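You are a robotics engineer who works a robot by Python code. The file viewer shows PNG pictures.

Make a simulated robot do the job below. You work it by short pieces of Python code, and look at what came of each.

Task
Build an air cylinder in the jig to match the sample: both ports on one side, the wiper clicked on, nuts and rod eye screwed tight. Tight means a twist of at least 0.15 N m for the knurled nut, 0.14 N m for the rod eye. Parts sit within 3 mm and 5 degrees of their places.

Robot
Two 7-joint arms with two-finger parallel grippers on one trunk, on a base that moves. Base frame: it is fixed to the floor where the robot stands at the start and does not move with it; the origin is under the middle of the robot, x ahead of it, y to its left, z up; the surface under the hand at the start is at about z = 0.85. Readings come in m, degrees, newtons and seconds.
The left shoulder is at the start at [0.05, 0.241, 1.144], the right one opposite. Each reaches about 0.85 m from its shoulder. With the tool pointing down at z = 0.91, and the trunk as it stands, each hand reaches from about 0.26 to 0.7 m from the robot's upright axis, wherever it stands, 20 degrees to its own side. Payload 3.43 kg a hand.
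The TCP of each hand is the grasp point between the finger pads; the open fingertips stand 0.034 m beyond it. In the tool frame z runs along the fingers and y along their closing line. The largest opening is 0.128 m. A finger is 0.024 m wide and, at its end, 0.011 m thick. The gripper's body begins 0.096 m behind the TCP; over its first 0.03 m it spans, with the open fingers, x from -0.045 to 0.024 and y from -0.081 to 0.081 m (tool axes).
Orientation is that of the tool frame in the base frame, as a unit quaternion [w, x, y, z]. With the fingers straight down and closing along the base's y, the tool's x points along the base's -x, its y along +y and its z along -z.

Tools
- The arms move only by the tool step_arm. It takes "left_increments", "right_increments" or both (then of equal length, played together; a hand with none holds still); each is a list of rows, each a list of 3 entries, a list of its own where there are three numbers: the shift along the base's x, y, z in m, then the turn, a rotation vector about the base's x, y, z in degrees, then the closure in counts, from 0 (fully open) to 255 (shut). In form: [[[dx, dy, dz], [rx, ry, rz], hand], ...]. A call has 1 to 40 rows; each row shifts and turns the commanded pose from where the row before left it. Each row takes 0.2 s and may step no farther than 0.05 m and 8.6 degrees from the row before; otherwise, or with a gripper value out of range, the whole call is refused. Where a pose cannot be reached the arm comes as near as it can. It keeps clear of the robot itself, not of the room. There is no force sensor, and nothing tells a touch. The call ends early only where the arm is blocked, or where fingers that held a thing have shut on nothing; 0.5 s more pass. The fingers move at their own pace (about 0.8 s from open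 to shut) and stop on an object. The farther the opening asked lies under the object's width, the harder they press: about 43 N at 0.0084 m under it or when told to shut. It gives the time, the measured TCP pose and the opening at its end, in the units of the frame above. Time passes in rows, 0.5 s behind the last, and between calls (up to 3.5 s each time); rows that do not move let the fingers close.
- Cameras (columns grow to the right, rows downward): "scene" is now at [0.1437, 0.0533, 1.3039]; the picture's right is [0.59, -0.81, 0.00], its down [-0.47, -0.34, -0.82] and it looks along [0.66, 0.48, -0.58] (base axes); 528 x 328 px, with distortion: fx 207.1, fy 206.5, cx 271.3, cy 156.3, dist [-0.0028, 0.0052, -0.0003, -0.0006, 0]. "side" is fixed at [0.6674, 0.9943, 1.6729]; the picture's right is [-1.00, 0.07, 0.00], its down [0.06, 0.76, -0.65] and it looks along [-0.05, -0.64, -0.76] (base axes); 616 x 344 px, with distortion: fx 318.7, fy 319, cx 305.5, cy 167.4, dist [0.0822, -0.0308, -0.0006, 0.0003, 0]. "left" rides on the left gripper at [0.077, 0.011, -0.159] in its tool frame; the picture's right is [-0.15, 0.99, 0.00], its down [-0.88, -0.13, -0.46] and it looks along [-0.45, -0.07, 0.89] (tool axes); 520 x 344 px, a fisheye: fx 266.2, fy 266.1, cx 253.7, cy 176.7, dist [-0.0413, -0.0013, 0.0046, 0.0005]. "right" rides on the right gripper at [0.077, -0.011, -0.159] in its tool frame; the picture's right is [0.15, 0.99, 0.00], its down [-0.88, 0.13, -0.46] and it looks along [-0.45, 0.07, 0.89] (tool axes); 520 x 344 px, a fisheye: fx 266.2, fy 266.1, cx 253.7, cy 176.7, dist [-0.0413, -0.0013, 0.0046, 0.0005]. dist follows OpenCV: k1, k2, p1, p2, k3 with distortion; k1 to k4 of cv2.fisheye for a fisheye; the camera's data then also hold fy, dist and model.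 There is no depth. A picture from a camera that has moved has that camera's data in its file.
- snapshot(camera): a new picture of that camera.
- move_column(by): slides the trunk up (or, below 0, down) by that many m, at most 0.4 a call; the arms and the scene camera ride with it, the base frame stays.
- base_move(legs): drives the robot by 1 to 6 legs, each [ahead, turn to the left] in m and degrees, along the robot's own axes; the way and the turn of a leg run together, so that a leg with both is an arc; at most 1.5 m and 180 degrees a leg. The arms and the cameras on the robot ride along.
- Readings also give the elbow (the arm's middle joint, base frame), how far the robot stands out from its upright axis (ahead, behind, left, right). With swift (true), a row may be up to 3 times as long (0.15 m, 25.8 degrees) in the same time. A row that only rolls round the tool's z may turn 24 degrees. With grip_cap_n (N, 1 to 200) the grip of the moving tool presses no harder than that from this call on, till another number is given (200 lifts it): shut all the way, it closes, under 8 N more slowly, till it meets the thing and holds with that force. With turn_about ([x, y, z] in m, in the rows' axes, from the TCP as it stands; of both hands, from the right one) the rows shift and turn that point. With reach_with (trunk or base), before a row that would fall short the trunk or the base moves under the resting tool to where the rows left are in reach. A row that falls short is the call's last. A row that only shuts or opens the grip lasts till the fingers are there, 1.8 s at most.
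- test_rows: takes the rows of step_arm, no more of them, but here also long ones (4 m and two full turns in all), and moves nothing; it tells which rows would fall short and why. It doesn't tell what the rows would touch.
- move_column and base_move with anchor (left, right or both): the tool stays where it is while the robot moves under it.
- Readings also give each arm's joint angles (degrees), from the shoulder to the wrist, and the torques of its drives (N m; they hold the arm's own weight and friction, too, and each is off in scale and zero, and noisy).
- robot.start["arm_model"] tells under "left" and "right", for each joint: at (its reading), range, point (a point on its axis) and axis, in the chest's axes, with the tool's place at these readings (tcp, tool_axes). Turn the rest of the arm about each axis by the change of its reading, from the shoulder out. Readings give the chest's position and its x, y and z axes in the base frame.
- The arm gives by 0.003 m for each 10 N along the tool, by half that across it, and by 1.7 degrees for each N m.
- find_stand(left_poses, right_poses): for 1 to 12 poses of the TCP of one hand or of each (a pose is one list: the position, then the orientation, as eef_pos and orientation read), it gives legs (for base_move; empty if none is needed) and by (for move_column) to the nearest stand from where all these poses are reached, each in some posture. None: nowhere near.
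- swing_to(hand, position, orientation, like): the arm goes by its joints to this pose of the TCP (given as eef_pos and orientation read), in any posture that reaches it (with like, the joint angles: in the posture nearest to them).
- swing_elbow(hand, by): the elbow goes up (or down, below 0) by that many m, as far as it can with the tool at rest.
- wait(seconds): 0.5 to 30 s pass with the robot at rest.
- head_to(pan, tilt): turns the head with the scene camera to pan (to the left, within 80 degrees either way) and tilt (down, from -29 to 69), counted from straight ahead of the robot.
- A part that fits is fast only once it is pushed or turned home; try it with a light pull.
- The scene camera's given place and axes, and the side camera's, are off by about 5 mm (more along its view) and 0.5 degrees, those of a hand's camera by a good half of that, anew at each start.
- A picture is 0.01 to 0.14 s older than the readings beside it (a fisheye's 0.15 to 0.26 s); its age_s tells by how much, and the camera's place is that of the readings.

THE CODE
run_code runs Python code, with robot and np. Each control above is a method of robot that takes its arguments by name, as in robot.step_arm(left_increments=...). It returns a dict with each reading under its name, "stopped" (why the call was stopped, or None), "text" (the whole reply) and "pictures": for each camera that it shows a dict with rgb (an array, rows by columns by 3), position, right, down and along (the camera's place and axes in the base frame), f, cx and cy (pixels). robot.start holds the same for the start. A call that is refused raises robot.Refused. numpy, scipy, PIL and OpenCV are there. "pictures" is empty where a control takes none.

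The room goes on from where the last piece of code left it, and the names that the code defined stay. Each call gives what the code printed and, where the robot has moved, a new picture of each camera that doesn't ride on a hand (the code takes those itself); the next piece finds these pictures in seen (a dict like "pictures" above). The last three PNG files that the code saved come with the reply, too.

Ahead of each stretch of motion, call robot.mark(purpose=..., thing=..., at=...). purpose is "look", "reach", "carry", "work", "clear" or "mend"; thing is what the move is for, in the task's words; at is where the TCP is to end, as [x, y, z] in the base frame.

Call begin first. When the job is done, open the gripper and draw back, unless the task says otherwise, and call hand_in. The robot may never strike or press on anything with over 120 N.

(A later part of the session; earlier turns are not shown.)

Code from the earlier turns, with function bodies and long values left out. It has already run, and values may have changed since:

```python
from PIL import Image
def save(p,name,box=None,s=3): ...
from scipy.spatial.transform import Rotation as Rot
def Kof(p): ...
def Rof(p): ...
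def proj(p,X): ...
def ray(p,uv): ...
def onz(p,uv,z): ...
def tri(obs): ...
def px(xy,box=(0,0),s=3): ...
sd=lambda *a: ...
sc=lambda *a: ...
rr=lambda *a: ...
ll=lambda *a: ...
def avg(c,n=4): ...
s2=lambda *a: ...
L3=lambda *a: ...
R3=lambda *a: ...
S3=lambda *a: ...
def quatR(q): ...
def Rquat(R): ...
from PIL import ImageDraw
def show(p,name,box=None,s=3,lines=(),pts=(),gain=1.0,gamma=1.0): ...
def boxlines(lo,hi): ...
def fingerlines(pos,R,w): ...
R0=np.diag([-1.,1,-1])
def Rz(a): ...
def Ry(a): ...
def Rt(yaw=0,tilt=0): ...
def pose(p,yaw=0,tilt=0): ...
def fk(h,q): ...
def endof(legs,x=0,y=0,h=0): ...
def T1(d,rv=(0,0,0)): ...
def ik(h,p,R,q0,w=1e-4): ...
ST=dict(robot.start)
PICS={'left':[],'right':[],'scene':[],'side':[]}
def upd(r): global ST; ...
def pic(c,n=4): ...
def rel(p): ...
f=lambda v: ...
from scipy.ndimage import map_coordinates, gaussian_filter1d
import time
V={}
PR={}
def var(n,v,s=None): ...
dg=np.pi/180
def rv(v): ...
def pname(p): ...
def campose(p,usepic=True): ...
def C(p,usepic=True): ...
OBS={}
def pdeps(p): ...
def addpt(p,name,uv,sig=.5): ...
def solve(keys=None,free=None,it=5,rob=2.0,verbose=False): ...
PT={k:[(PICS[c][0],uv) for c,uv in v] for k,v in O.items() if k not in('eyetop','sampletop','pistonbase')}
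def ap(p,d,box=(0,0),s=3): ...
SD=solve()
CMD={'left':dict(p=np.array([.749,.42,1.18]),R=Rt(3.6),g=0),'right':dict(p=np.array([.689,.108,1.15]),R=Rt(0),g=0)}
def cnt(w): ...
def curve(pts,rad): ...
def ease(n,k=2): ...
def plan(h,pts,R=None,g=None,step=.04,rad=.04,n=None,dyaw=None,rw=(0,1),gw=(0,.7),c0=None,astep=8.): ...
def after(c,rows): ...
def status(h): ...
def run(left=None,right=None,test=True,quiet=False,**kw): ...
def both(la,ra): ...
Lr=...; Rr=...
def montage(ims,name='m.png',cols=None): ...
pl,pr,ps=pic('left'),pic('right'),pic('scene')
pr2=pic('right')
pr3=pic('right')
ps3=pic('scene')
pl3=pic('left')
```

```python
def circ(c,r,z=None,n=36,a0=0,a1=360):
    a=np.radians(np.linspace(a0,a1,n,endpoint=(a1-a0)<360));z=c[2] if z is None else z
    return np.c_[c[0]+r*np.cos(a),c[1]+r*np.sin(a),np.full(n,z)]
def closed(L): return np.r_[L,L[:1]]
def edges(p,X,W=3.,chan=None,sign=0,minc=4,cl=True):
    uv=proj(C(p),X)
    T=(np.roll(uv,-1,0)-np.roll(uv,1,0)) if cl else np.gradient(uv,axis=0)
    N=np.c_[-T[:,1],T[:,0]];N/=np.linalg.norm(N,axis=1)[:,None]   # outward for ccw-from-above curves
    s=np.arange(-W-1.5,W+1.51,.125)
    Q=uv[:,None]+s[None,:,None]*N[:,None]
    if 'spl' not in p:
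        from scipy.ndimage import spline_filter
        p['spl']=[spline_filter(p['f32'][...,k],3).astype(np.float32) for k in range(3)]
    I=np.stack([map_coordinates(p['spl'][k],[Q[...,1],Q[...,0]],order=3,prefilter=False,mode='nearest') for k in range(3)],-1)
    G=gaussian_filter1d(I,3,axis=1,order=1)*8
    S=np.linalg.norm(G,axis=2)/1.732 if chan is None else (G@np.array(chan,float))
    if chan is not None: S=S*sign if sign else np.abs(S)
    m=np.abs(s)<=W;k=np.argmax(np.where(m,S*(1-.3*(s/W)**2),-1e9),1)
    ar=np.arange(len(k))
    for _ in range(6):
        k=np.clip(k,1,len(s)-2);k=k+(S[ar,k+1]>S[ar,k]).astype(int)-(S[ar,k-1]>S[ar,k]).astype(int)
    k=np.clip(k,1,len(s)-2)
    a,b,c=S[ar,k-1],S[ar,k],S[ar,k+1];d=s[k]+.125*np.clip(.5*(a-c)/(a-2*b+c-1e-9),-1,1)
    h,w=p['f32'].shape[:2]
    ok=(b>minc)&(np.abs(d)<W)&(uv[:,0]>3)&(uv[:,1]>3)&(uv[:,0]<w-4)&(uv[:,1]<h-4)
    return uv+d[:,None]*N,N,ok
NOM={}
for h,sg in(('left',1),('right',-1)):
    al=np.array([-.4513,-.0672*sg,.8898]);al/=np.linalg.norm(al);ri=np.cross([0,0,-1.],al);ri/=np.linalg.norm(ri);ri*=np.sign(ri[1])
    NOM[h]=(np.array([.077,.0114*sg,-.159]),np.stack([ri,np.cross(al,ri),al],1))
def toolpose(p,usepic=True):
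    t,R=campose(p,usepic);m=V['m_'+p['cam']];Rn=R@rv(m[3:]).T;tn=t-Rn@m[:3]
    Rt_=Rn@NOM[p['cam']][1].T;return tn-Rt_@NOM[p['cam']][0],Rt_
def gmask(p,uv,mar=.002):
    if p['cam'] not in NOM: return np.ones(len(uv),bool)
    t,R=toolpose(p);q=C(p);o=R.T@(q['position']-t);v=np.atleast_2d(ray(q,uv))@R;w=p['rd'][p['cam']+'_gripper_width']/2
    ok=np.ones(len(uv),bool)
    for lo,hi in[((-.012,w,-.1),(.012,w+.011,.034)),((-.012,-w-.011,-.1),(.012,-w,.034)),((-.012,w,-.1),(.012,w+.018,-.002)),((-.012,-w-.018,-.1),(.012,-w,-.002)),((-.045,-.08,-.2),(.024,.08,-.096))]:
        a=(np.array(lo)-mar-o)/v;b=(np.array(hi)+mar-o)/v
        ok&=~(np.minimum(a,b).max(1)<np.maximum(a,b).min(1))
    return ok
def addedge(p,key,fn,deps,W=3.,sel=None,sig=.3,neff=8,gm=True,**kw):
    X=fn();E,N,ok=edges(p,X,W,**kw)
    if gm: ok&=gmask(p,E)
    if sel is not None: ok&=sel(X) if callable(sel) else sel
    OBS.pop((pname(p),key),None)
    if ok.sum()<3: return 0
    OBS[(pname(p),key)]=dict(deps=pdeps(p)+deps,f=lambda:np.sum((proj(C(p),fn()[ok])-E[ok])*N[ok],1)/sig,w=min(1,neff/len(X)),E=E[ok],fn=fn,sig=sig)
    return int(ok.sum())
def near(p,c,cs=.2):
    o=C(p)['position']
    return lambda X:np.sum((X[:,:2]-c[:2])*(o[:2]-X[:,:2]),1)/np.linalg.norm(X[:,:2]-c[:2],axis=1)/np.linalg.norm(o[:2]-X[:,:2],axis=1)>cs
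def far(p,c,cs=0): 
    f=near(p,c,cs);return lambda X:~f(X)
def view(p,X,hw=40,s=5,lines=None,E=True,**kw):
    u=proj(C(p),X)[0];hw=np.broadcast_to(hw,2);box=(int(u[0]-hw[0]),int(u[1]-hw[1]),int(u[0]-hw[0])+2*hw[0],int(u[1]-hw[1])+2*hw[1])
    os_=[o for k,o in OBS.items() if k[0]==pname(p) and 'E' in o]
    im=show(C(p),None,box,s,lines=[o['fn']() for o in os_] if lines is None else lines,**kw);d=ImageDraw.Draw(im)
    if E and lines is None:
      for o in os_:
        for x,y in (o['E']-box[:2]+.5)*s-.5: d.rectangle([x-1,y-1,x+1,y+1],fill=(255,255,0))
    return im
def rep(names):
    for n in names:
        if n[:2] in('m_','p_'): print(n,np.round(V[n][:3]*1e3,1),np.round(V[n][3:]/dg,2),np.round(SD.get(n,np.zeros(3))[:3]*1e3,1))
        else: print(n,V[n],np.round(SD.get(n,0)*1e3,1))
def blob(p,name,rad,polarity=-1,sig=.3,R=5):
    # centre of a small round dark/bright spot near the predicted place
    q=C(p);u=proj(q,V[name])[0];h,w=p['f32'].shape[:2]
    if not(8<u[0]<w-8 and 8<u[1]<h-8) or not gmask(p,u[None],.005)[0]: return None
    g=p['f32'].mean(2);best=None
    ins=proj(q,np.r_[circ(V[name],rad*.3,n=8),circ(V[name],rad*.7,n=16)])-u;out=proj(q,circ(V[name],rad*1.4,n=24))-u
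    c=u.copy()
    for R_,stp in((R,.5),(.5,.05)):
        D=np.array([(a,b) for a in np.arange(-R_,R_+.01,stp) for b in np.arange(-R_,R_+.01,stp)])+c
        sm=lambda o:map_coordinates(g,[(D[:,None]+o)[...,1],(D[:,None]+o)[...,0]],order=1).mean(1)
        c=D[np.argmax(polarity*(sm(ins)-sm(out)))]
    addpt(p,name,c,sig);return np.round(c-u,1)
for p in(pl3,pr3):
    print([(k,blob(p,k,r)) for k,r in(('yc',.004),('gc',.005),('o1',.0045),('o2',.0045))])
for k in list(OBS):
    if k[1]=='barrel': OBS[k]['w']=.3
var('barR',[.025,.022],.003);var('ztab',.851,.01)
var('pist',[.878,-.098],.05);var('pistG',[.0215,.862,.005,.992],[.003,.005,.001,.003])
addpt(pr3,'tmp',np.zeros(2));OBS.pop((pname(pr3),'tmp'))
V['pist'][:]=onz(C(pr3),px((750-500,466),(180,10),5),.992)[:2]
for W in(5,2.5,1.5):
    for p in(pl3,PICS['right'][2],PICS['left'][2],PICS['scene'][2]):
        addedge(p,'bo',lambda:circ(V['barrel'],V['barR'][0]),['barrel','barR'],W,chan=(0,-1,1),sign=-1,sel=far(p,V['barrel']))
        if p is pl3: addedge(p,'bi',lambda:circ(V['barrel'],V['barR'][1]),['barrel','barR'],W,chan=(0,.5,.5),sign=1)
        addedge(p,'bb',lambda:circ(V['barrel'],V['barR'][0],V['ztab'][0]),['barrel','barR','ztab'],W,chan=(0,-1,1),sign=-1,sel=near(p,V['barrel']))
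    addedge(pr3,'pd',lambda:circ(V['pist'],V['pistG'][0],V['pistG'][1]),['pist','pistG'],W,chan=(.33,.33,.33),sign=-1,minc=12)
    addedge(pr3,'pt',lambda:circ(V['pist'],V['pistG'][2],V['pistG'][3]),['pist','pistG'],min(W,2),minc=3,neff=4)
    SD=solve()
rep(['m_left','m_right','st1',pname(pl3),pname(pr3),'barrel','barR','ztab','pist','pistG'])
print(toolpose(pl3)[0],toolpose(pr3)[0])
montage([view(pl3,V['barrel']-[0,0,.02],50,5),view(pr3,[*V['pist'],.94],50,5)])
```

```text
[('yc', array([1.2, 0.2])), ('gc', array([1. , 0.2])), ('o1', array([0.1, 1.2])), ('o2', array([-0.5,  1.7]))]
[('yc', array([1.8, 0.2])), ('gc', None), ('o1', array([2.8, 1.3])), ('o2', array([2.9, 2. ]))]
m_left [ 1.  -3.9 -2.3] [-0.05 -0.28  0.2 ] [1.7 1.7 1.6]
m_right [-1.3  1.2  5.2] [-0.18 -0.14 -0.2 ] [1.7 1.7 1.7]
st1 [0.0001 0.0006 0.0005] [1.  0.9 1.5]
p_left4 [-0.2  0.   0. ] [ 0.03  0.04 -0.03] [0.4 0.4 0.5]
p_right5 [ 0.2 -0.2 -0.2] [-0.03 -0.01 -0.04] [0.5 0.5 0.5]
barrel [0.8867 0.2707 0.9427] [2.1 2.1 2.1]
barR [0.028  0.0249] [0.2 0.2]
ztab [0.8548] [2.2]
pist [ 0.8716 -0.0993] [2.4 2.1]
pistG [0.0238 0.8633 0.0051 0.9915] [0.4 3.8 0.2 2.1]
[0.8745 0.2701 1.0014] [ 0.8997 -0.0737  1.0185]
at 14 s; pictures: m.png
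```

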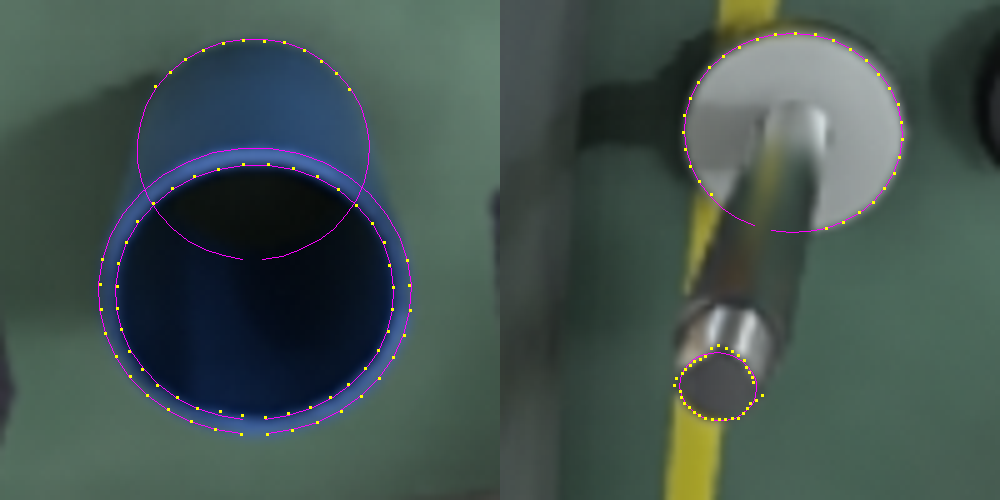

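```python
def tocam(p,X):
    t,R=toolpose(p);return X@R.T+t
var('fing',[-.012,0,.034,0,.012],[.0006,.0006,.0006,.0006,.0006])
def fcurve(p,kind,s):
    w=p['rd'][p['cam']+'_gripper_width']/2;f=V['fing'];u=np.linspace(0,1,10);o=np.ones(10)
    if kind==0: X=np.c_[f[0]*o,s*(w+f[1])*o,-.05+.075*u]
    if kind==1: X=np.c_[-.007+.014*u,s*(w+f[3])*o,f[2]*o]
    if kind==2: X=np.c_[f[4]*o,s*(w+.003+.004*u),f[2]*o]
    return tocam(p,X)
def addfing(p,W):
    for kind in(0,1,2):
        for s in(1,-1):
            addedge(p,'f%d%d'%(kind,s),lambda p=p,kind=kind,s=s:fcurve(p,kind,s),['fing'],W,gm=False,cl=False,neff=2,minc=8)
for W in(4,2):
    for p in(pl3,pr3,PICS['left'][1],PICS['right'][2]): addfing(p,W)
    SD=solve()
rep(['m_left','m_right','fing','st1',pname(pl3),pname(pr3),'barrel','barR','ztab','pist','pistG'])
print(toolpose(pl3)[0],toolpose(pr3)[0])
montage([view(p,tocam(p,np.array([[0,0,0.]]))[0],(130,45),3) for p in(pl3,pr3,PICS['left'][1],PICS['right'][2])],cols=2)
```

```text
m_left [ 1.  -4.1  0.6] [-0.02 -0.24  0.22] [0.3 0.6 0.8]
m_right [-1.6 -0.8  9. ] [-0.23 -0.05 -0.12] [0.3 0.6 0.8]
fing [-0.0117  0.0004  0.0336  0.0004  0.0117] [0.4 0.1 0.6 0.2 0.4]
st1 [-0.      0.0007  0.0005] [0.8 0.7 1.4]
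p_left4 [-0.3  0.1 -0.1] [ 0.04  0.05 -0.03] [0.4 0.4 0.4]
p_right5 [ 0.  -0.2 -0.2] [-0.06  0.   -0.02] [0.4 0.5 0.5]
barrel [0.8875 0.2709 0.9396] [1.2 0.9 1.2]
barR [0.028  0.0249] [0.2 0.2]
ztab [0.8515] [1.3]
pist [ 0.871  -0.0988] [1.6 1. ]
pistG [0.0233 0.8648 0.005  0.9905] [0.3 3.7 0.2 2.1]
[0.8743 0.2703 1.0012] [ 0.8994 -0.0736  1.0185]
at 14 s; pictures: m.png
```

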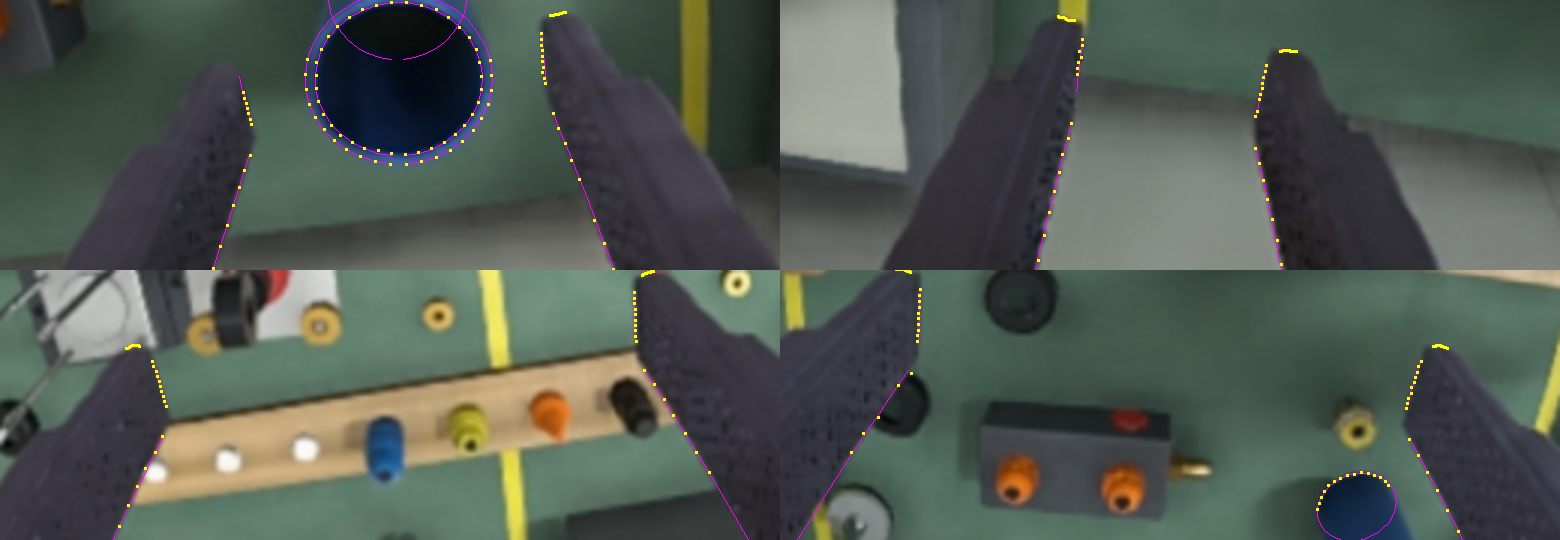

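```python
CMD['left']['p']=toolpose(pl3)[0].copy();CMD['right']['p']=toolpose(pr3)[0].copy()
def Z(g,n=1): return [[[0.,0.,0.],[0.,0.,0.],int(g)] for _ in range(n)]
gl=np.array([V['barrel'][0],V['barrel'][1],.944]);gr=np.array([V['pist'][0]-.0043,V['pist'][1]-.0003,.979])
Lr,Rr=both(dict(pts=[gl+[0,0,.04],gl],step=.018,rad=.02),dict(pts=[(.891,-.0975,1.026),gr],step=.018,rad=.008))
print(len(Lr))
robot.mark(purpose='reach',thing='barrel (left hand) and piston rod (right hand)',at=gl.tolist())
run(Lr+Z(Lr[-1][2])+Z(255)+Z(255),Rr+Z(Rr[-1][2])+Z(255)+Z(255))
pl4,pr4,ps4=pic('left'),pic('right'),pic('scene')
print(toolpose(pl4)[0],toolpose(pr4)[0])
montage([view(pl4,V['barrel'],(90,70),4,lines=[closed(circ(V['barrel'],r)) for r in V['barR']]),view(pr4,[*V['pist'],.97],(90,70),4,lines=[closed(circ(V['pist'],*V['pistG'][:2])),closed(circ(V['pist'],*V['pistG'][2:]))])])
```

```text
7
left t 17.1 cmd [0.8875 0.2709 0.944 ] err mm [ 1.9 -1.3  0.9] deg [ 0.12 -0.11 -0.1 ] w 0.0548 
   q [97.9, 8.4, -105.9, 32.8, 106.5, -88.7, 26.9] tau [17.12, -0.44, 3.2, -2.17, 0.03, 0.05, -0.02] chest z 1.1443
right t 17.1 cmd [ 0.8667 -0.0991  0.979 ] err mm [-1.8 -0.6  0.1] deg [ 0.31  0.18 -0.26] w 0.0151 
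   q [98.2, 32.4, -91.7, 73.9, 87.0, -82.6, 38.1] tau [17.49, -0.04, 9.45, -0.94, 0.0, 0.33, -0.02] chest z 1.1443
[0.8895 0.2701 0.9445] [ 0.8626 -0.0995  0.9792]
at 17 s; pictures: scene, side, m.png
```

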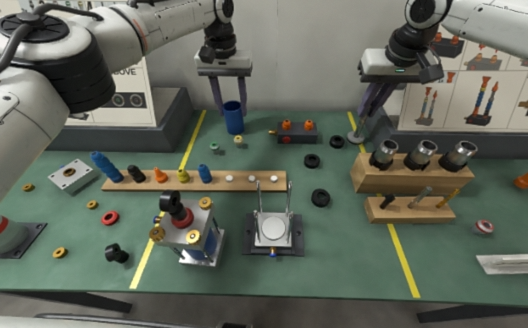

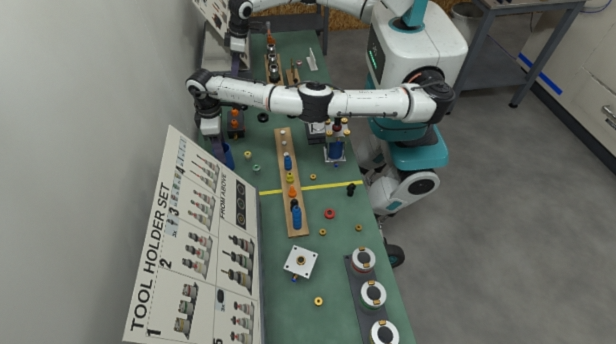

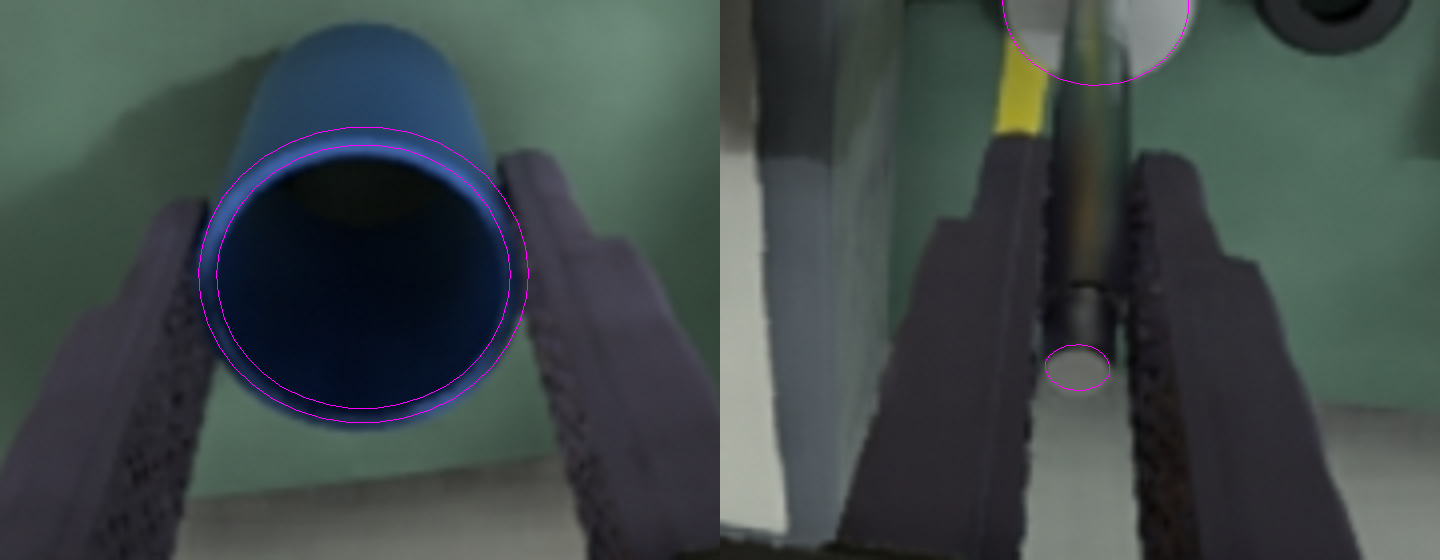

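```python
PSIG=[.0009]*3+[.08*dg]*3
for n in V:
    if n[:2]=='p_': PR[n][1][:]=PSIG
robot.mark(purpose='carry',thing='barrel (left hand) and piston (right hand)',at=[0.565,0.12,0.975])
Lr,Rr=both(dict(pts=[(.885,.271,1.0),(.80,.24,1.10),(.70,.135,1.125)],rad=.05),dict(pts=[(.855,-.09,1.05),(.79,-.08,1.13),(.70,-.085,1.16)],rad=.05))
run(Lr+Z(255),Rr+Z(255))
pl5,pr5=pic('left'),pic('right')
r=upd(robot.base_move(legs=[[-.09,0]]));STAND=2
for h in CMD: CMD[h]['p']=CMD[h]['p']+[-.09,0,0];status(h)
print(ST['robot x, y, heading'])
pl6,pr6,ps6=pic('left'),pic('right'),pic('scene')
show(C(pl6),'left.png',(0,0,520,270),2.5,pts=[V[k] for k in PT]);show(C(pr6),'right.png',(0,0,520,270),2.5,pts=[V[k] for k in PT])
```

```text
left t 20.1 cmd [0.7   0.135 1.125] err mm [ 5.1 -0.5 -0.1] deg [ 0.12 -0.11 -0.1 ] w 0.0548 
   q [122.6, 12.8, -96.7, 76.3, 120.6, -98.3, 67.7] tau [12.81, 1.64, 5.26, -3.63, 0.0, -0.03, -0.02] chest z 1.1445
right t 20.1 cmd [ 0.7   -0.085  1.16 ] err mm [-0.3 -2.   0.8] deg [ 0.31  0.18 -0.26] w 0.0151 
   q [118.4, 42.1, -80.3, 100.1, 104.3, -105.3, 57.4] tau [12.58, -1.76, 7.96, -1.81, -0.07, 0.27, -0.06] chest z 1.1445
left t 21.7 cmd [0.61  0.135 1.125] err mm [ 1.7  0.1 -0.6] deg [ 0.12 -0.11 -0.1 ] w 0.0548 
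   q [122.6, 12.8, -96.7, 76.3, 120.6, -98.3, 67.7] tau [13.21, 1.29, 5.35, -3.8, 0.09, -0.08, -0.06] chest z 1.1434
right t 21.7 cmd [ 0.61  -0.085  1.16 ] err mm [-0.6 -1.3  0.7] deg [ 0.3   0.18 -0.15] w 0.0151 
   q [118.3, 42.1, -80.3, 100.2, 104.3, -105.2, 57.5] tau [13.66, -0.09, 8.2, -1.74, -0.09, 0.19, -0.12] chest z 1.1434
[0.1605, 0.1007, 0.1]
at 22 s; pictures: scene, side, left.png, right.png
```

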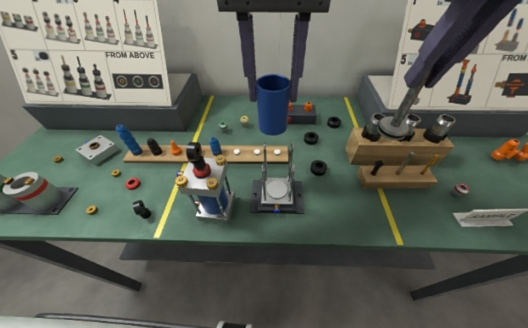

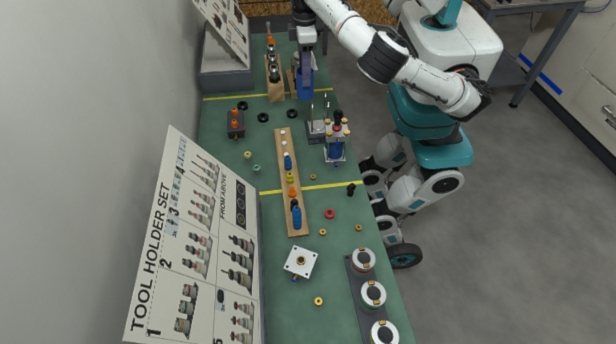

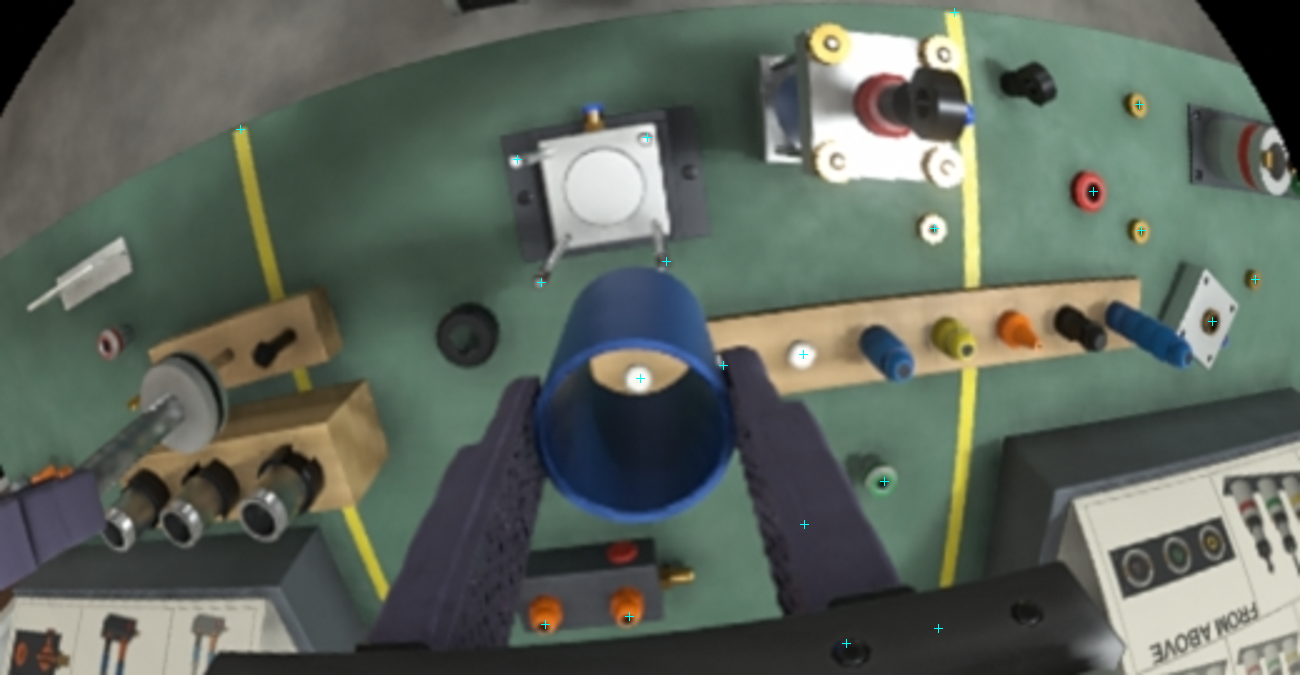

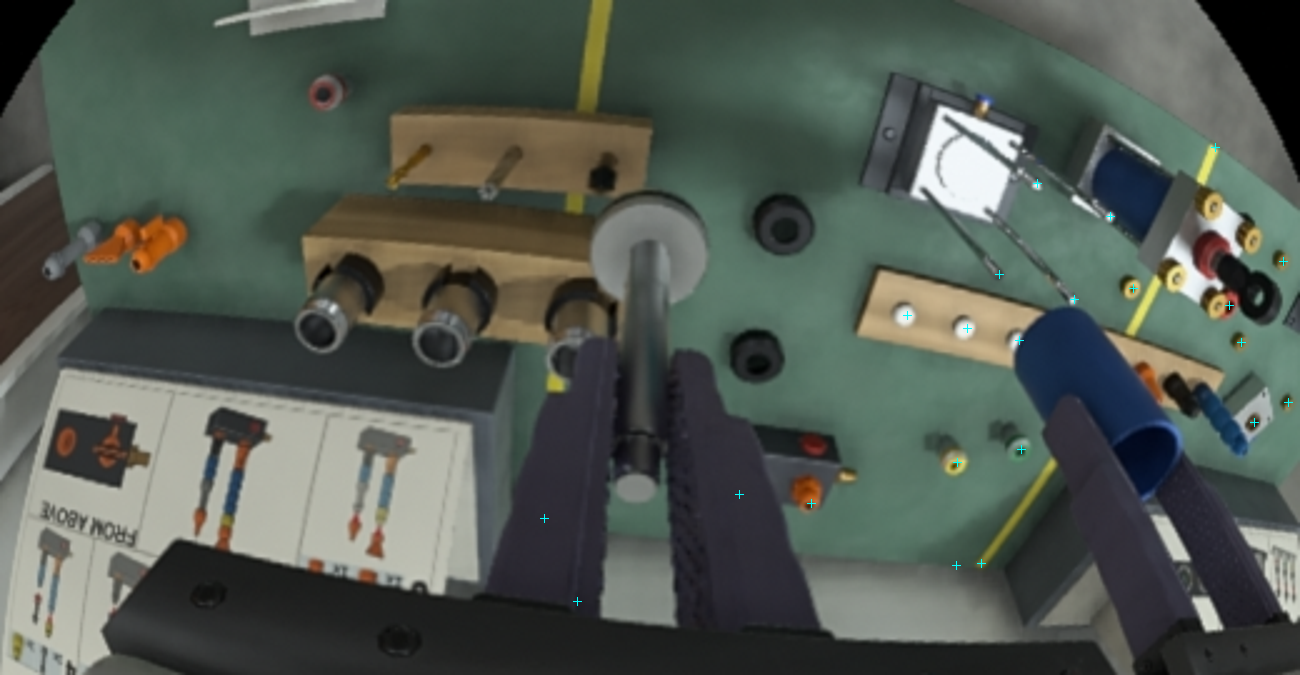

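```python
var('jig',[.565,.121,4*dg],[.05,.05,.1]);var('jigG',[.036,.880,.0243,.884,.0275],[.003,.005,.001,.005,.002])
def J(X,n='jig'): X=np.atleast_2d(X);return X@rv([0,0,V[n][2]]).T+[V[n][0],V[n][1],0]
def side(k,a,z,n='jig',f=.85,m=12):
    X=np.c_[np.full(m,a),np.linspace(-a*f,a*f,m),np.full(m,z)]@Rz(90*k).T;return J(X,n)
for k,uv in dict(rod_nr=(515,161),rod_nl=(646,139),rod_fr=(541,280),rod_fl=(663,261)).items(): addpt(pl6,k,px(uv,(0,0),2.5))
JP=[pl6,pl5,pr6,pr5,PICS['right'][0],PICS['right'][2],PICS['left'][1],PICS['left'][2],PICS['scene'][2],ps6,PICS['scene'][0]]
def addjig(p,W,spig=True,sides=range(4)):
    for k in sides: addedge(p,'js%d'%k,lambda k=k:side(k,*V['jigG'][:2]),['jig','jigG'],W,cl=False,chan=(.33,.33,.33),sign=-1,minc=15,neff=3)
var('pegR',.008,.002)
def addpegs(p,W=2.5,ks=('w1','w2','w3')):
    for k in ks: addedge(p,k,lambda k=k:circ(V[k],V['pegR'][0],n=20),[k,'pegR'],W,chan=(-.3,0,1),sign=-1,minc=12,neff=4)
for W in(4,2):
    for p in JP: addjig(p,W)
    for p in(PICS['right'][2],PICS['left'][2],PICS['scene'][2]): addpegs(p)
    addpegs(pl6,ks=('w1','w3'));addpegs(pr6,ks=('w1','w2'))
    SD=solve()
rep(['m_left','m_right','st1','st2','jig','jigG','pegR','rod_nr','rod_nl','rod_fr','rod_fl']+[pname(p) for p in JP])
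def jiglines():
    g=V['jigG'];return [side(k,*g[:2],f=1) for k in range(4)]+[closed(circ(V['jig'],g[2],g[3]))]+[J([(a*g[4],b*g[4],z) for z in np.linspace(g[1],1.005,6)]) for a in(1,-1) for b in(1,-1)]
montage([view(p,[*V['jig'][:2],.93],48,5,lines=L) for L in([],jiglines()) for p in(pl6,pr6,PICS['scene'][2])],cols=3)
```

```text
m_left [ 0.7 -3.9  0.6] [ 0.03 -0.18  0.21] [0.3 0.6 0.8]
m_right [-1.8 -0.4  8.9] [-0.14 -0.   -0.14] [0.3 0.6 0.8]
st1 [0.     0.001  0.0007] [0.9 0.8 1.4]
st2 [-0.0002  0.0009  0.002 ] [0.9 0.9 2.4]
jig [0.5637 0.1216 0.0653] [1.  0.7 3.5]
jigG [0.0348 0.8777 0.0243 0.884  0.0275] [0.1 1.1 1.  5.  2. ]
pegR [0.0083] [0.1]
rod_nr [0.5383 0.0919 1.0028] [0.9 0.8 1.2]
rod_nl [0.5348 0.1463 1.0036] [0.9 0.7 1.2]
rod_fr [0.5925 0.096  1.0018] [1.  0.8 1.2]
rod_fl [0.5883 0.1498 1.0039] [1.  0.8 1.2]
p_left7 [0.1 0.1 0.2] [ 0.04  0.03 -0.  ] [0.7 0.7 0.7]
p_left6 [ 0.   0.1 -0.1] [ 0.   -0.   -0.01] [0.6 0.6 0.8]
p_right8 [-0.3  0.2  0.4] [0.02 0.   0.02] [0.7 0.7 0.8]
p_right7 [-0.3 -0.1  0.1] [-0.    0.01  0.01] [0.7 0.7 0.8]
p_right0 [0.2 0.2 0.4] [-0.01 -0.03 -0.01] [0.7 0.7 0.7]
p_right2 [0.8 0.1 0.3] [ 0.   -0.04  0.03] [0.6 0.6 0.6]
p_left1 [-0.   0.3 -0.5] [ 0.02 -0.04  0.  ] [0.7 0.7 0.6]
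p_left2 [-0.1  0.1 -0. ] [-0.03 -0.01 -0.02] [0.6 0.7 0.6]
p_scene2 [-0.   0.1 -0. ] [-0.01  0.03  0.04] [0.7 0.7 0.8]
p_scene7 [ 0.1 -0.2 -0.1] [-0.01  0.   -0.01] [0.8 0.8 0.8]
p_scene0 [-0.2 -0.   0.2] [ 0.04 -0.   -0.01] [0.8 0.8 0.8]
at 22 s; pictures: m.png
```

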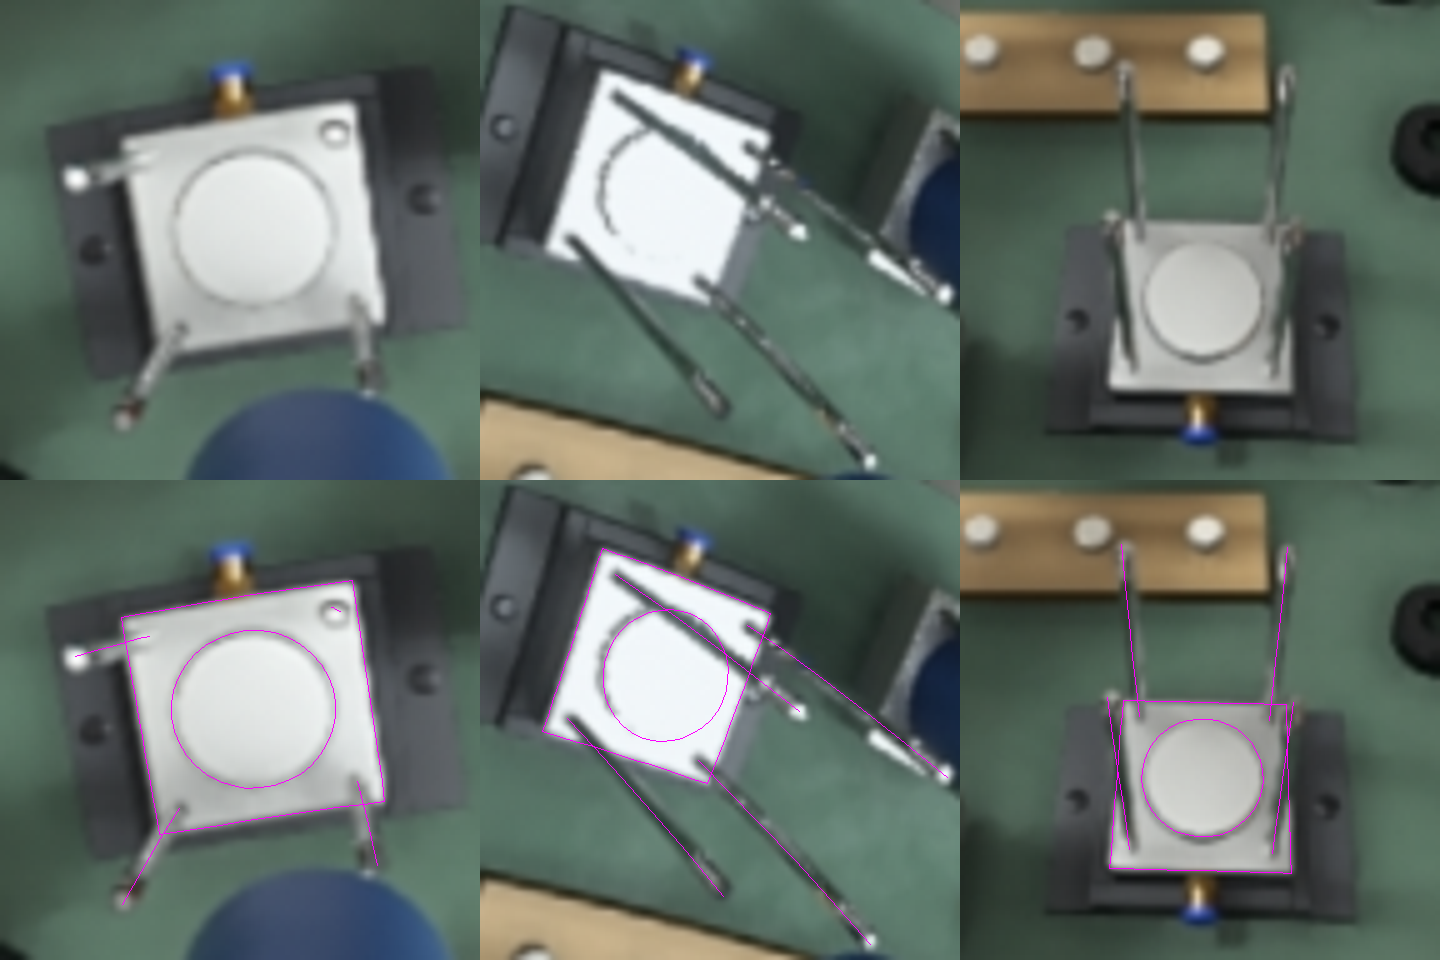

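```python
V['jigG'][4]=.027;V['jigG'][3]=.882;PR['jigG'][0][:]=V['jigG']
var('hb',[0,0,.0045,0,0],[.003,.0003,.002,1*dg,.3*dg]);var('barL',.088,.001)
def held(p,n,X):
    # part frame: z up = -tool z, x = -tool x
    v=V[n];return tocam(p,(np.atleast_2d(X)@rv([v[4],v[3],v[5] if len(v)>5 else 0]).T)@R0.T+v[:3])
O3=np.zeros(3)
for W in(4,2):
    for p in(pl6,pr6,ps6):
        c=held(pl6,'hb',O3)[0];dp=['hb','barR','barL']+([] if p is pl6 else ['m_left',pname(pl6)])
        addedge(p,'bo',lambda:held(pl6,'hb',circ(O3,V['barR'][0])),dp,W,chan=(-.5,-.5,1),sign=-1,sel=far(p,c,-.2))
        if p is pl6: addedge(p,'bi',lambda:held(pl6,'hb',circ(O3,V['barR'][1])),dp,2,chan=(-.5,0,1),sign=1,gm=False)
        addedge(p,'bb',lambda:held(pl6,'hb',circ(O3,V['barR'][0],-V['barL'][0])),dp,W,chan=(-.5,-.5,1),sign=-1,sel=near(p,c))
    SD=solve()
rep(['hb','barR','barL','jig',pname(pl6)]);print(V['hb'][3:]/dg)
print(held(pl6,'hb',[O3,[0,0,-V['barL'][0]]]),toolpose(pl6)[0],CMD['left']['p'])
montage([view(p,held(pl6,'hb',[0,0,-.03])[0],55,4) for p in(pl6,pr6,ps6)])
```

```text
hb [ 0.0007  0.0002  0.0048 -0.0064  0.0006] [0.5 0.1 0.9 3.9 3.3]
barR [0.0281 0.0249] [0.2 0.1]
barL [0.0889] [0.5]
jig [0.5638 0.1215 0.065 ] [1.  0.7 3.5]
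p_left7 [-0.1  0.1 -0.1] [ 0.05  0.   -0.01] [0.7 0.7 0.6]
[-0.3693  0.0372]
[[0.6107 0.1355 1.1199]
 [0.6113 0.1359 1.031 ]] [0.6113 0.1353 1.1247] [0.61  0.135 1.125]
at 22 s; pictures: m.png
```

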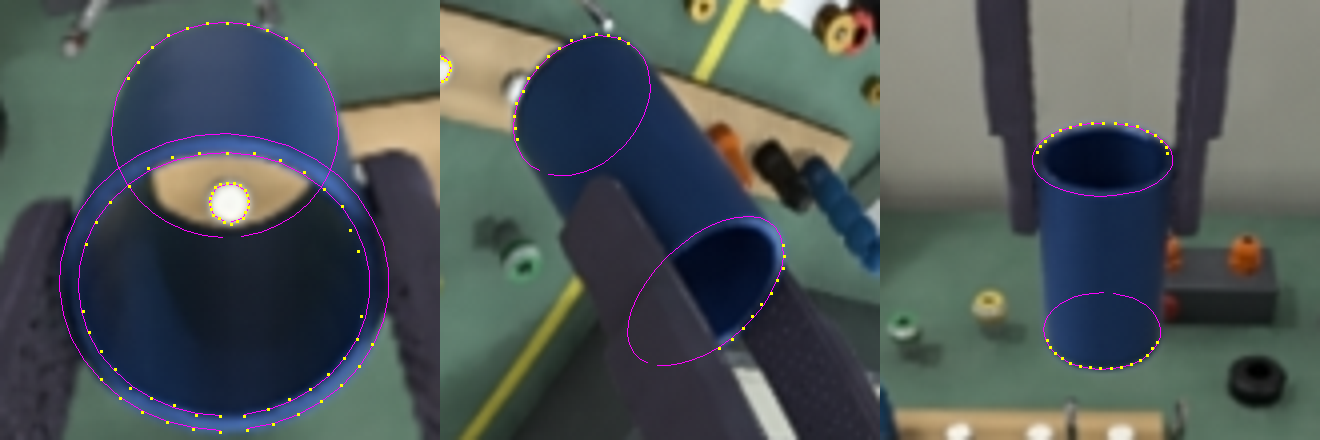

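```python
bb=held(pl6,'hb',[0,0,-V['barL'][0]])[0]
d=np.array([*V['jig'][:2],.892])-bb;c=CMD['left']['p']
robot.mark(purpose='carry',thing='barrel',at=(c+d-[0,0,.015]).tolist())
run(plan('left',[c+[d[0],d[1],-.008],c+d],step=.025,rad=.015)+Z(255,2))
pl7,pr7,ps7=pic('left'),pic('right'),pic('scene')
def addbar(p,pl,W):
    c=held(pl,'hb',O3)[0];dp=['hb','barR','barL']+([] if p is pl else ['m_left',pname(pl)])
    addedge(p,'bo',lambda:held(pl,'hb',circ(O3,V['barR'][0])),dp,W,chan=(-.5,-.5,1),sign=-1,sel=far(p,c,-.2))
    addedge(p,'bb',lambda:held(pl,'hb',circ(O3,V['barR'][0],-V['barL'][0])),dp,W,chan=(1,0,0),sign=1,sel=near(p,c))
for W in(3,2):
    addjig(pl7,W,sides=(1,2,3));addjig(pr7,W,sides=(0,2,3));addjig(ps7,W,sides=(1,2,3));addpegs(pr7,ks=('w1',))
    for p in(pl7,pr7,ps7): addbar(p,pl7,W)
    SD=solve()
rep(['hb','jig','jigG',pname(pl7),pname(pr7)])
print(held(pl7,'hb',[O3,[0,0,-V['barL'][0]]]),toolpose(pl7)[0],CMD['left']['p'])
montage([view(pl7,held(pl7,'hb',[0,0,-.05])[0],(120,75),3),view(pr7,held(pl7,'hb',[0,0,-.05])[0],55,4),view(ps7,held(pl7,'hb',[0,0,-.05])[0],(30,45),5)])
```

```text
left t 24.2 cmd [0.5625 0.1206 0.986 ] err mm [ 3.3 -1.3 -0.1] deg [ 0.12 -0.11 -0.1 ] w 0.0548 
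   q [113.4, 15.5, -103.1, 98.1, 111.5, -81.0, 82.1] tau [13.2, 0.73, 6.13, -2.94, 0.07, -0.1, -0.01] chest z 1.1442
hb [ 0.0008  0.0001  0.0047 -0.0069  0.001 ] [0.5 0.1 0.9 3.5 2.9]
jig [0.5634 0.1217 0.0645] [0.9 0.7 3.3]
jigG [0.0348 0.8781 0.0243 0.882  0.027 ] [0.1 1.  1.  5.  2. ]
p_left8 [-0.3  0.2 -0.5] [0.03 0.02 0.  ] [0.6 0.6 0.6]
p_right9 [ 0.6 -1.2 -0.4] [-0.08 -0.01 -0.03] [0.6 0.7 0.7]
[[0.5643 0.1211 0.9808]
 [0.5649 0.1215 0.8918]] [0.5651 0.121  0.9855] [0.5625 0.1206 0.986 ]
at 24 s; pictures: scene, side, m.png
```

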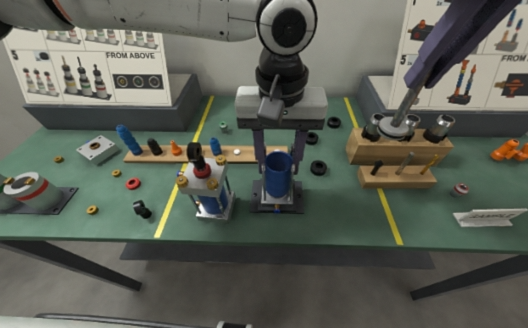

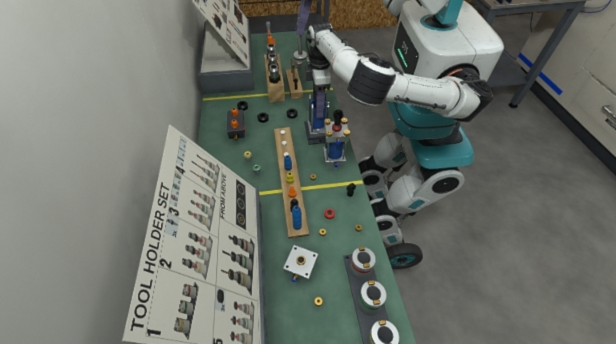

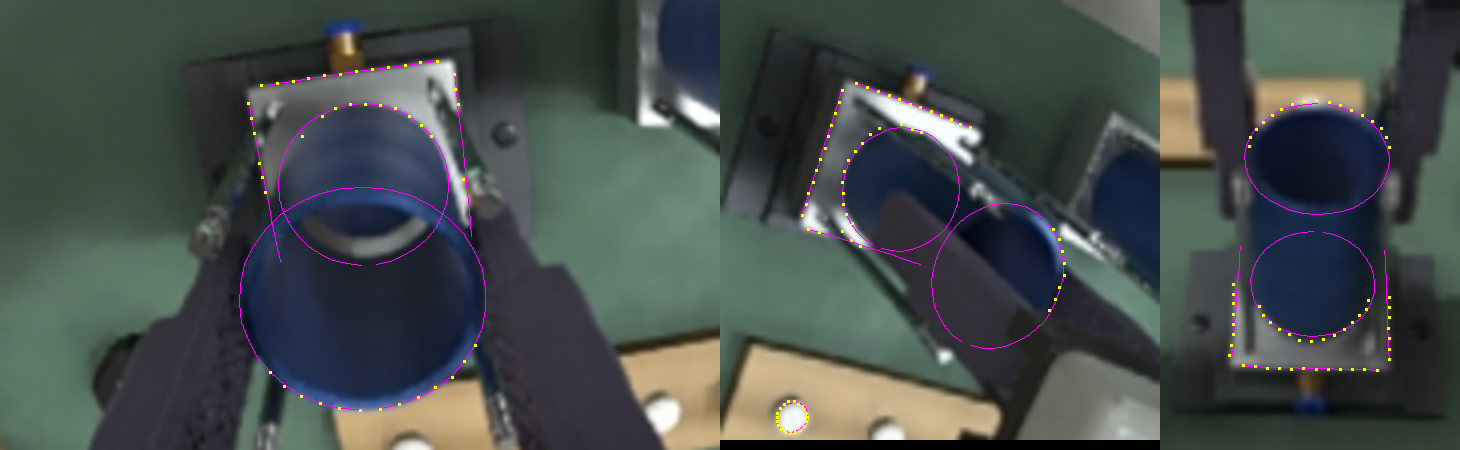

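```python
def jac(h,q):
    p,R,_=fk(h,q);Jm=[]
    for i in range(7):
        qq=np.array(q,float);qq[i]+=.01;p2,R2,_=fk(h,qq)
        Jm.append(np.r_[p2-p,Rot.from_matrix(R2@R.T).as_rotvec()]/(.01*dg))
    return np.array(Jm).T
def force(h,ref):
    dt=np.array(ST[h+'_joint torques'])-ref[h+'_joint torques'];Jm=jac(h,ST[h+'_joint angles']);w=1/np.array([.4,.4,.2,.2,.1,.1,.05])
    return np.round(np.linalg.lstsq(Jm[:3].T*w[:,None],dt*w,rcond=None)[0],1)
bb=held(pl7,'hb',[0,0,-V['barL'][0]])[0]
d=np.array([*V['jig'][:2],V['jigG'][1]-.003])-bb;c=CMD['left']['p'];ref=dict(ST)
robot.mark(purpose='carry',thing='barrel',at=(c+d).tolist())
run(plan('left',[c+[d[0],d[1],-.003],c+d],step=.005,rad=.002)+Z(255,2))
print('F',force('left',ref))
pl8,pr8,ps8=pic('left'),pic('right'),pic('scene')
PR[pname(pl8)]=(np.zeros(6),np.array(PSIG));V[pname(pl8)]=np.zeros(6)
for W in(3,2):
    addjig(pl8,W,sides=(1,2,3));addjig(pr8,W,sides=(0,2,3));addjig(ps8,W,sides=(1,2,3));addpegs(pr8,ks=('w1',))
    for p in(pl8,pr8,ps8): addbar(p,pl8,W)
    SD=solve(it=3)
rep(['hb','jig','jigG',pname(pl8),pname(pr8)])
print(held(pl8,'hb',[O3,[0,0,-V['barL'][0]]]),toolpose(pl8)[0],CMD['left']['p'])
montage([view(pl8,held(pl8,'hb',[0,0,-.05])[0],(75,75),3),view(pr8,held(pl8,'hb',[0,0,-.05])[0],55,4),view(ps8,held(pl8,'hb',[0,0,-.05])[0],(30,45),5)])
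```

```text
left t 25.8 cmd [0.5609 0.1208 0.9694] err mm [3.3 0.2 4.7] deg [-0.11 -0.23  0.01] w 0.0548 
   q [112.3, 15.9, -103.7, 99.5, 110.0, -79.7, 83.0] tau [8.74, -0.57, 3.16, -1.44, 0.17, 0.38, 0.02] chest z 1.1443
F [ -0.2  -2.1 -12.2]
hb [ 0.0007  0.0001  0.0046 -0.0069  0.0011] [0.5 0.1 0.8 3.2 2.7]
jig [0.5632 0.1217 0.0643] [0.9 0.7 3.1]
jigG [0.0348 0.8783 0.0243 0.882  0.027 ] [0.1 0.9 1.  5.  2. ]
p_left9 [1.1 0.4 0.1] [ 0.02 -0.04  0.01] [0.5 0.5 0.6]
p_right10 [ 0.3 -0.4  0.2] [-0.02 -0.02 -0.  ] [0.6 0.7 0.7]
[[0.5619 0.1222 0.9695]
 [0.5629 0.1222 0.8805]] [0.5626 0.1221 0.9741] [0.5609 0.1208 0.9694]
at 26 s; pictures: scene, side, m.png
```

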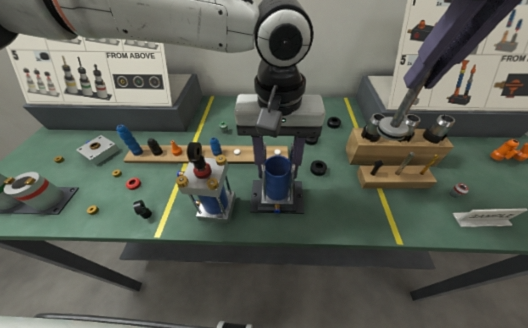

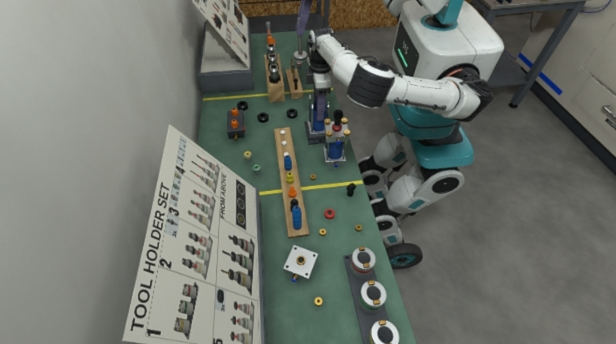

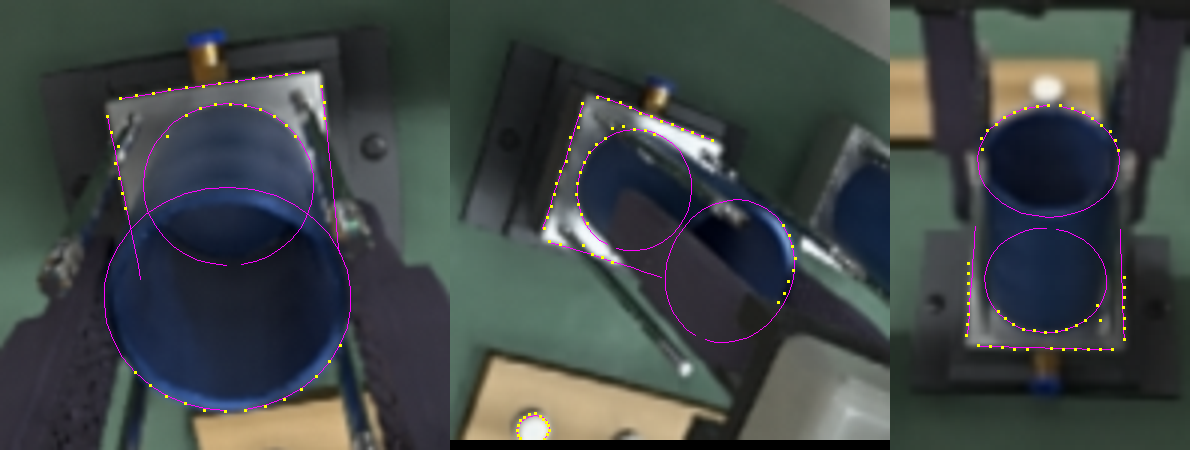

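```python
var('tab',[.5632,.1217,3.7*dg],[1e-6,1e-6,.01])
T_=lambda k:(V[k]-[.5632,.1217,0])@Rz(3.7)
print([T_(k) for k in('tln','tlf','trn','trf')])
var('tapes',[T_('tln')[1],T_('trn')[1],.006],[.01,.01,.002])
def tape(i,s): 
    x=np.linspace(-.09,.40,30);return J(np.c_[x,np.full(30,V['tapes'][i]+s*V['tapes'][2]),np.full(30,V['ztab'][0]+.0002)],'tab')
def addtape(p,W=2):
    for i in(0,1):
        for s in(1,-1): addedge(p,'tp%d%d'%(i,s),lambda i=i,s=s:tape(i,s),['tab','tapes','ztab'],W,cl=False,chan=(1,0,-.5),sign=s,minc=20,neff=4)
var('hd',[V['head'][0],V['head'][1],70*dg],[.01,.01,.2]);var('hdG',[.035,.882],[.002,.005])
var('smp',[.519,.257,-4*dg],[.02,.02,.2]);var('smpG',[.988,.0095,.997],[.01,.002,.01])
Xs=onz(C(pl6),[px(u,(0,0),2.5) for u in[(832,44),(944,53),(838,162),(947,167)]],.997);print(Xs,Xs.mean(0),np.linalg.norm(Xs[0]-Xs[3])/2**.5)
dd=Xs[2]+Xs[3]-Xs[0]-Xs[1];V['smp'][:]=[*Xs.mean(0)[:2],np.arctan2(dd[1],dd[0])]
Xh=onz(C(PICS['left'][2]),[px(u) for u in[(1084,81),(1157,125),(1126,197),(1052,157)]],.882);dd=Xh[1]+Xh[2]-Xh[0]-Xh[3];V['hd'][:]=[*Xh.mean(0)[:2],np.arctan2(dd[1],dd[0])];print(V['hd'],np.linalg.norm(Xh[0]-Xh[2])/2**.5)
def addhead(p,W=2):
    for k in range(4): addedge(p,'hs%d'%k,lambda k=k:side(k,*V['hdG'],n='hd'),['hd','hdG'],W,cl=False,chan=(.5,0,.5),sign=-1,minc=12,neff=3)
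SG=[(1,1),(-1,1),(-1,-1),(1,-1)]
def addsmp(p,W=2):
    for k in range(4): addedge(p,'ss%d'%k,lambda k=k:side(k,V['hdG'][0],V['smpG'][0],n='smp',f=.4),['smp','hdG','smpG'],W,cl=False,chan=(.5,0,.5),sign=-1,minc=12,neff=2)
ALL=[PICS['left'][i] for i in(0,1,2,4,6,7,8,9)]+[PICS['right'][i] for i in(0,2,5,7,8,9,10)]+[PICS['scene'][i] for i in(0,2,7,8,9)]+[PICS['side'][0]]
t0=time.time()
for W in(3,1.5):
    for p in ALL: addtape(p,W)
    for p in [PICS['left'][i] for i in(0,1,2,6,7)]+[PICS['right'][2],PICS['scene'][2],ps6,PICS['side'][0]]: addhead(p,W)
    for p in [PICS['left'][1],pl6,pr6,PICS['scene'][2],ps6,PICS['right'][2]]: addsmp(p,W)
    SD=solve(it=3)
print(time.time()-t0)
rep(['m_left','m_right','ztab','tapes','hd','hdG','smp','smpG','barrel','barL','hb','jig','jigG','rod_nr','nutA','nutB','wiper','head'])
print(held(pl8,'hb',[O3,[0,0,-V['barL'][0]]]),toolpose(pl8)[0])
montage([view(p,[*V['jig'][:2],.885],28,8,lines=[],gamma=.8) for p in(pr6,pr8,PICS['scene'][0])]+[view(p,[*V['smp'][:2],.88],28,8,lines=[],gamma=.8) for p in(pr8,PICS['scene'][0],PICS['right'][0])],cols=3)
```

```text
[array([-0.1056,  0.2523,  0.8505]), array([0.4328, 0.253 , 0.8501]), array([-0.1046, -0.2555,  0.8475]), array([ 0.4363, -0.2562,  0.846 ])]
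[[0.4928 0.2293 0.997 ]
 [0.4922 0.2837 0.997 ]
 [0.5469 0.2291 0.997 ]
 [0.547  0.2831 0.997 ]] [0.5197 0.2563 0.997 ] 0.05396378109282042
[0.6573 0.632  1.1215] 0.05325200674796617
5.884973049163818
m_left [ 1.1 -3.8  0.5] [ 0.09 -0.3   0.2 ] [0.2 0.5 0.7]
m_right [-1.4  0.2  9. ] [ 0.04 -0.11 -0.14] [0.2 0.5 0.7]
ztab [0.8496] [0.9]
tapes [ 0.2515 -0.2554  0.0064] [0.6 0.8 0.1]
hd [0.6576 0.6331 1.122 ] [1.  0.9 4.8]
hdG [0.0352 0.8783] [0.1 1. ]
smp [ 0.52    0.2553 -0.0055] [0.8 0.6 9.3]
smpG [0.9864 0.0095 0.997 ] [ 0.8  2.  10. ]
barrel [0.8876 0.2701 0.9387] [1.  0.8 0.9]
barL [0.0891] [0.5]
hb [ 0.0006  0.0001  0.0048 -0.0047  0.0005] [0.5 0.1 0.8 2.9 2.6]
jig [0.563  0.1207 0.0629] [0.8 0.6 2.9]
jigG [0.0348 0.8781 0.0243 0.882  0.027 ] [0.1 0.9 1.  5.  2. ]
rod_nr [0.5377 0.0914 1.003 ] [0.9 0.7 1.1]
nutA [0.5995 0.3396 0.8599] [1.  0.8 1.4]
nutB [0.5897 0.5427 0.8595] [1.  0.9 1.3]
wiper [0.5627 0.4824 0.8618] [1.  0.9 1.3]
head [0.6572 0.6327 0.8844] [1.1 1.  1.2]
[[0.562  0.1214 0.9694]
 [0.5628 0.1213 0.8803]] [0.5625 0.1214 0.9742]
at 26 s; pictures: m.png
```

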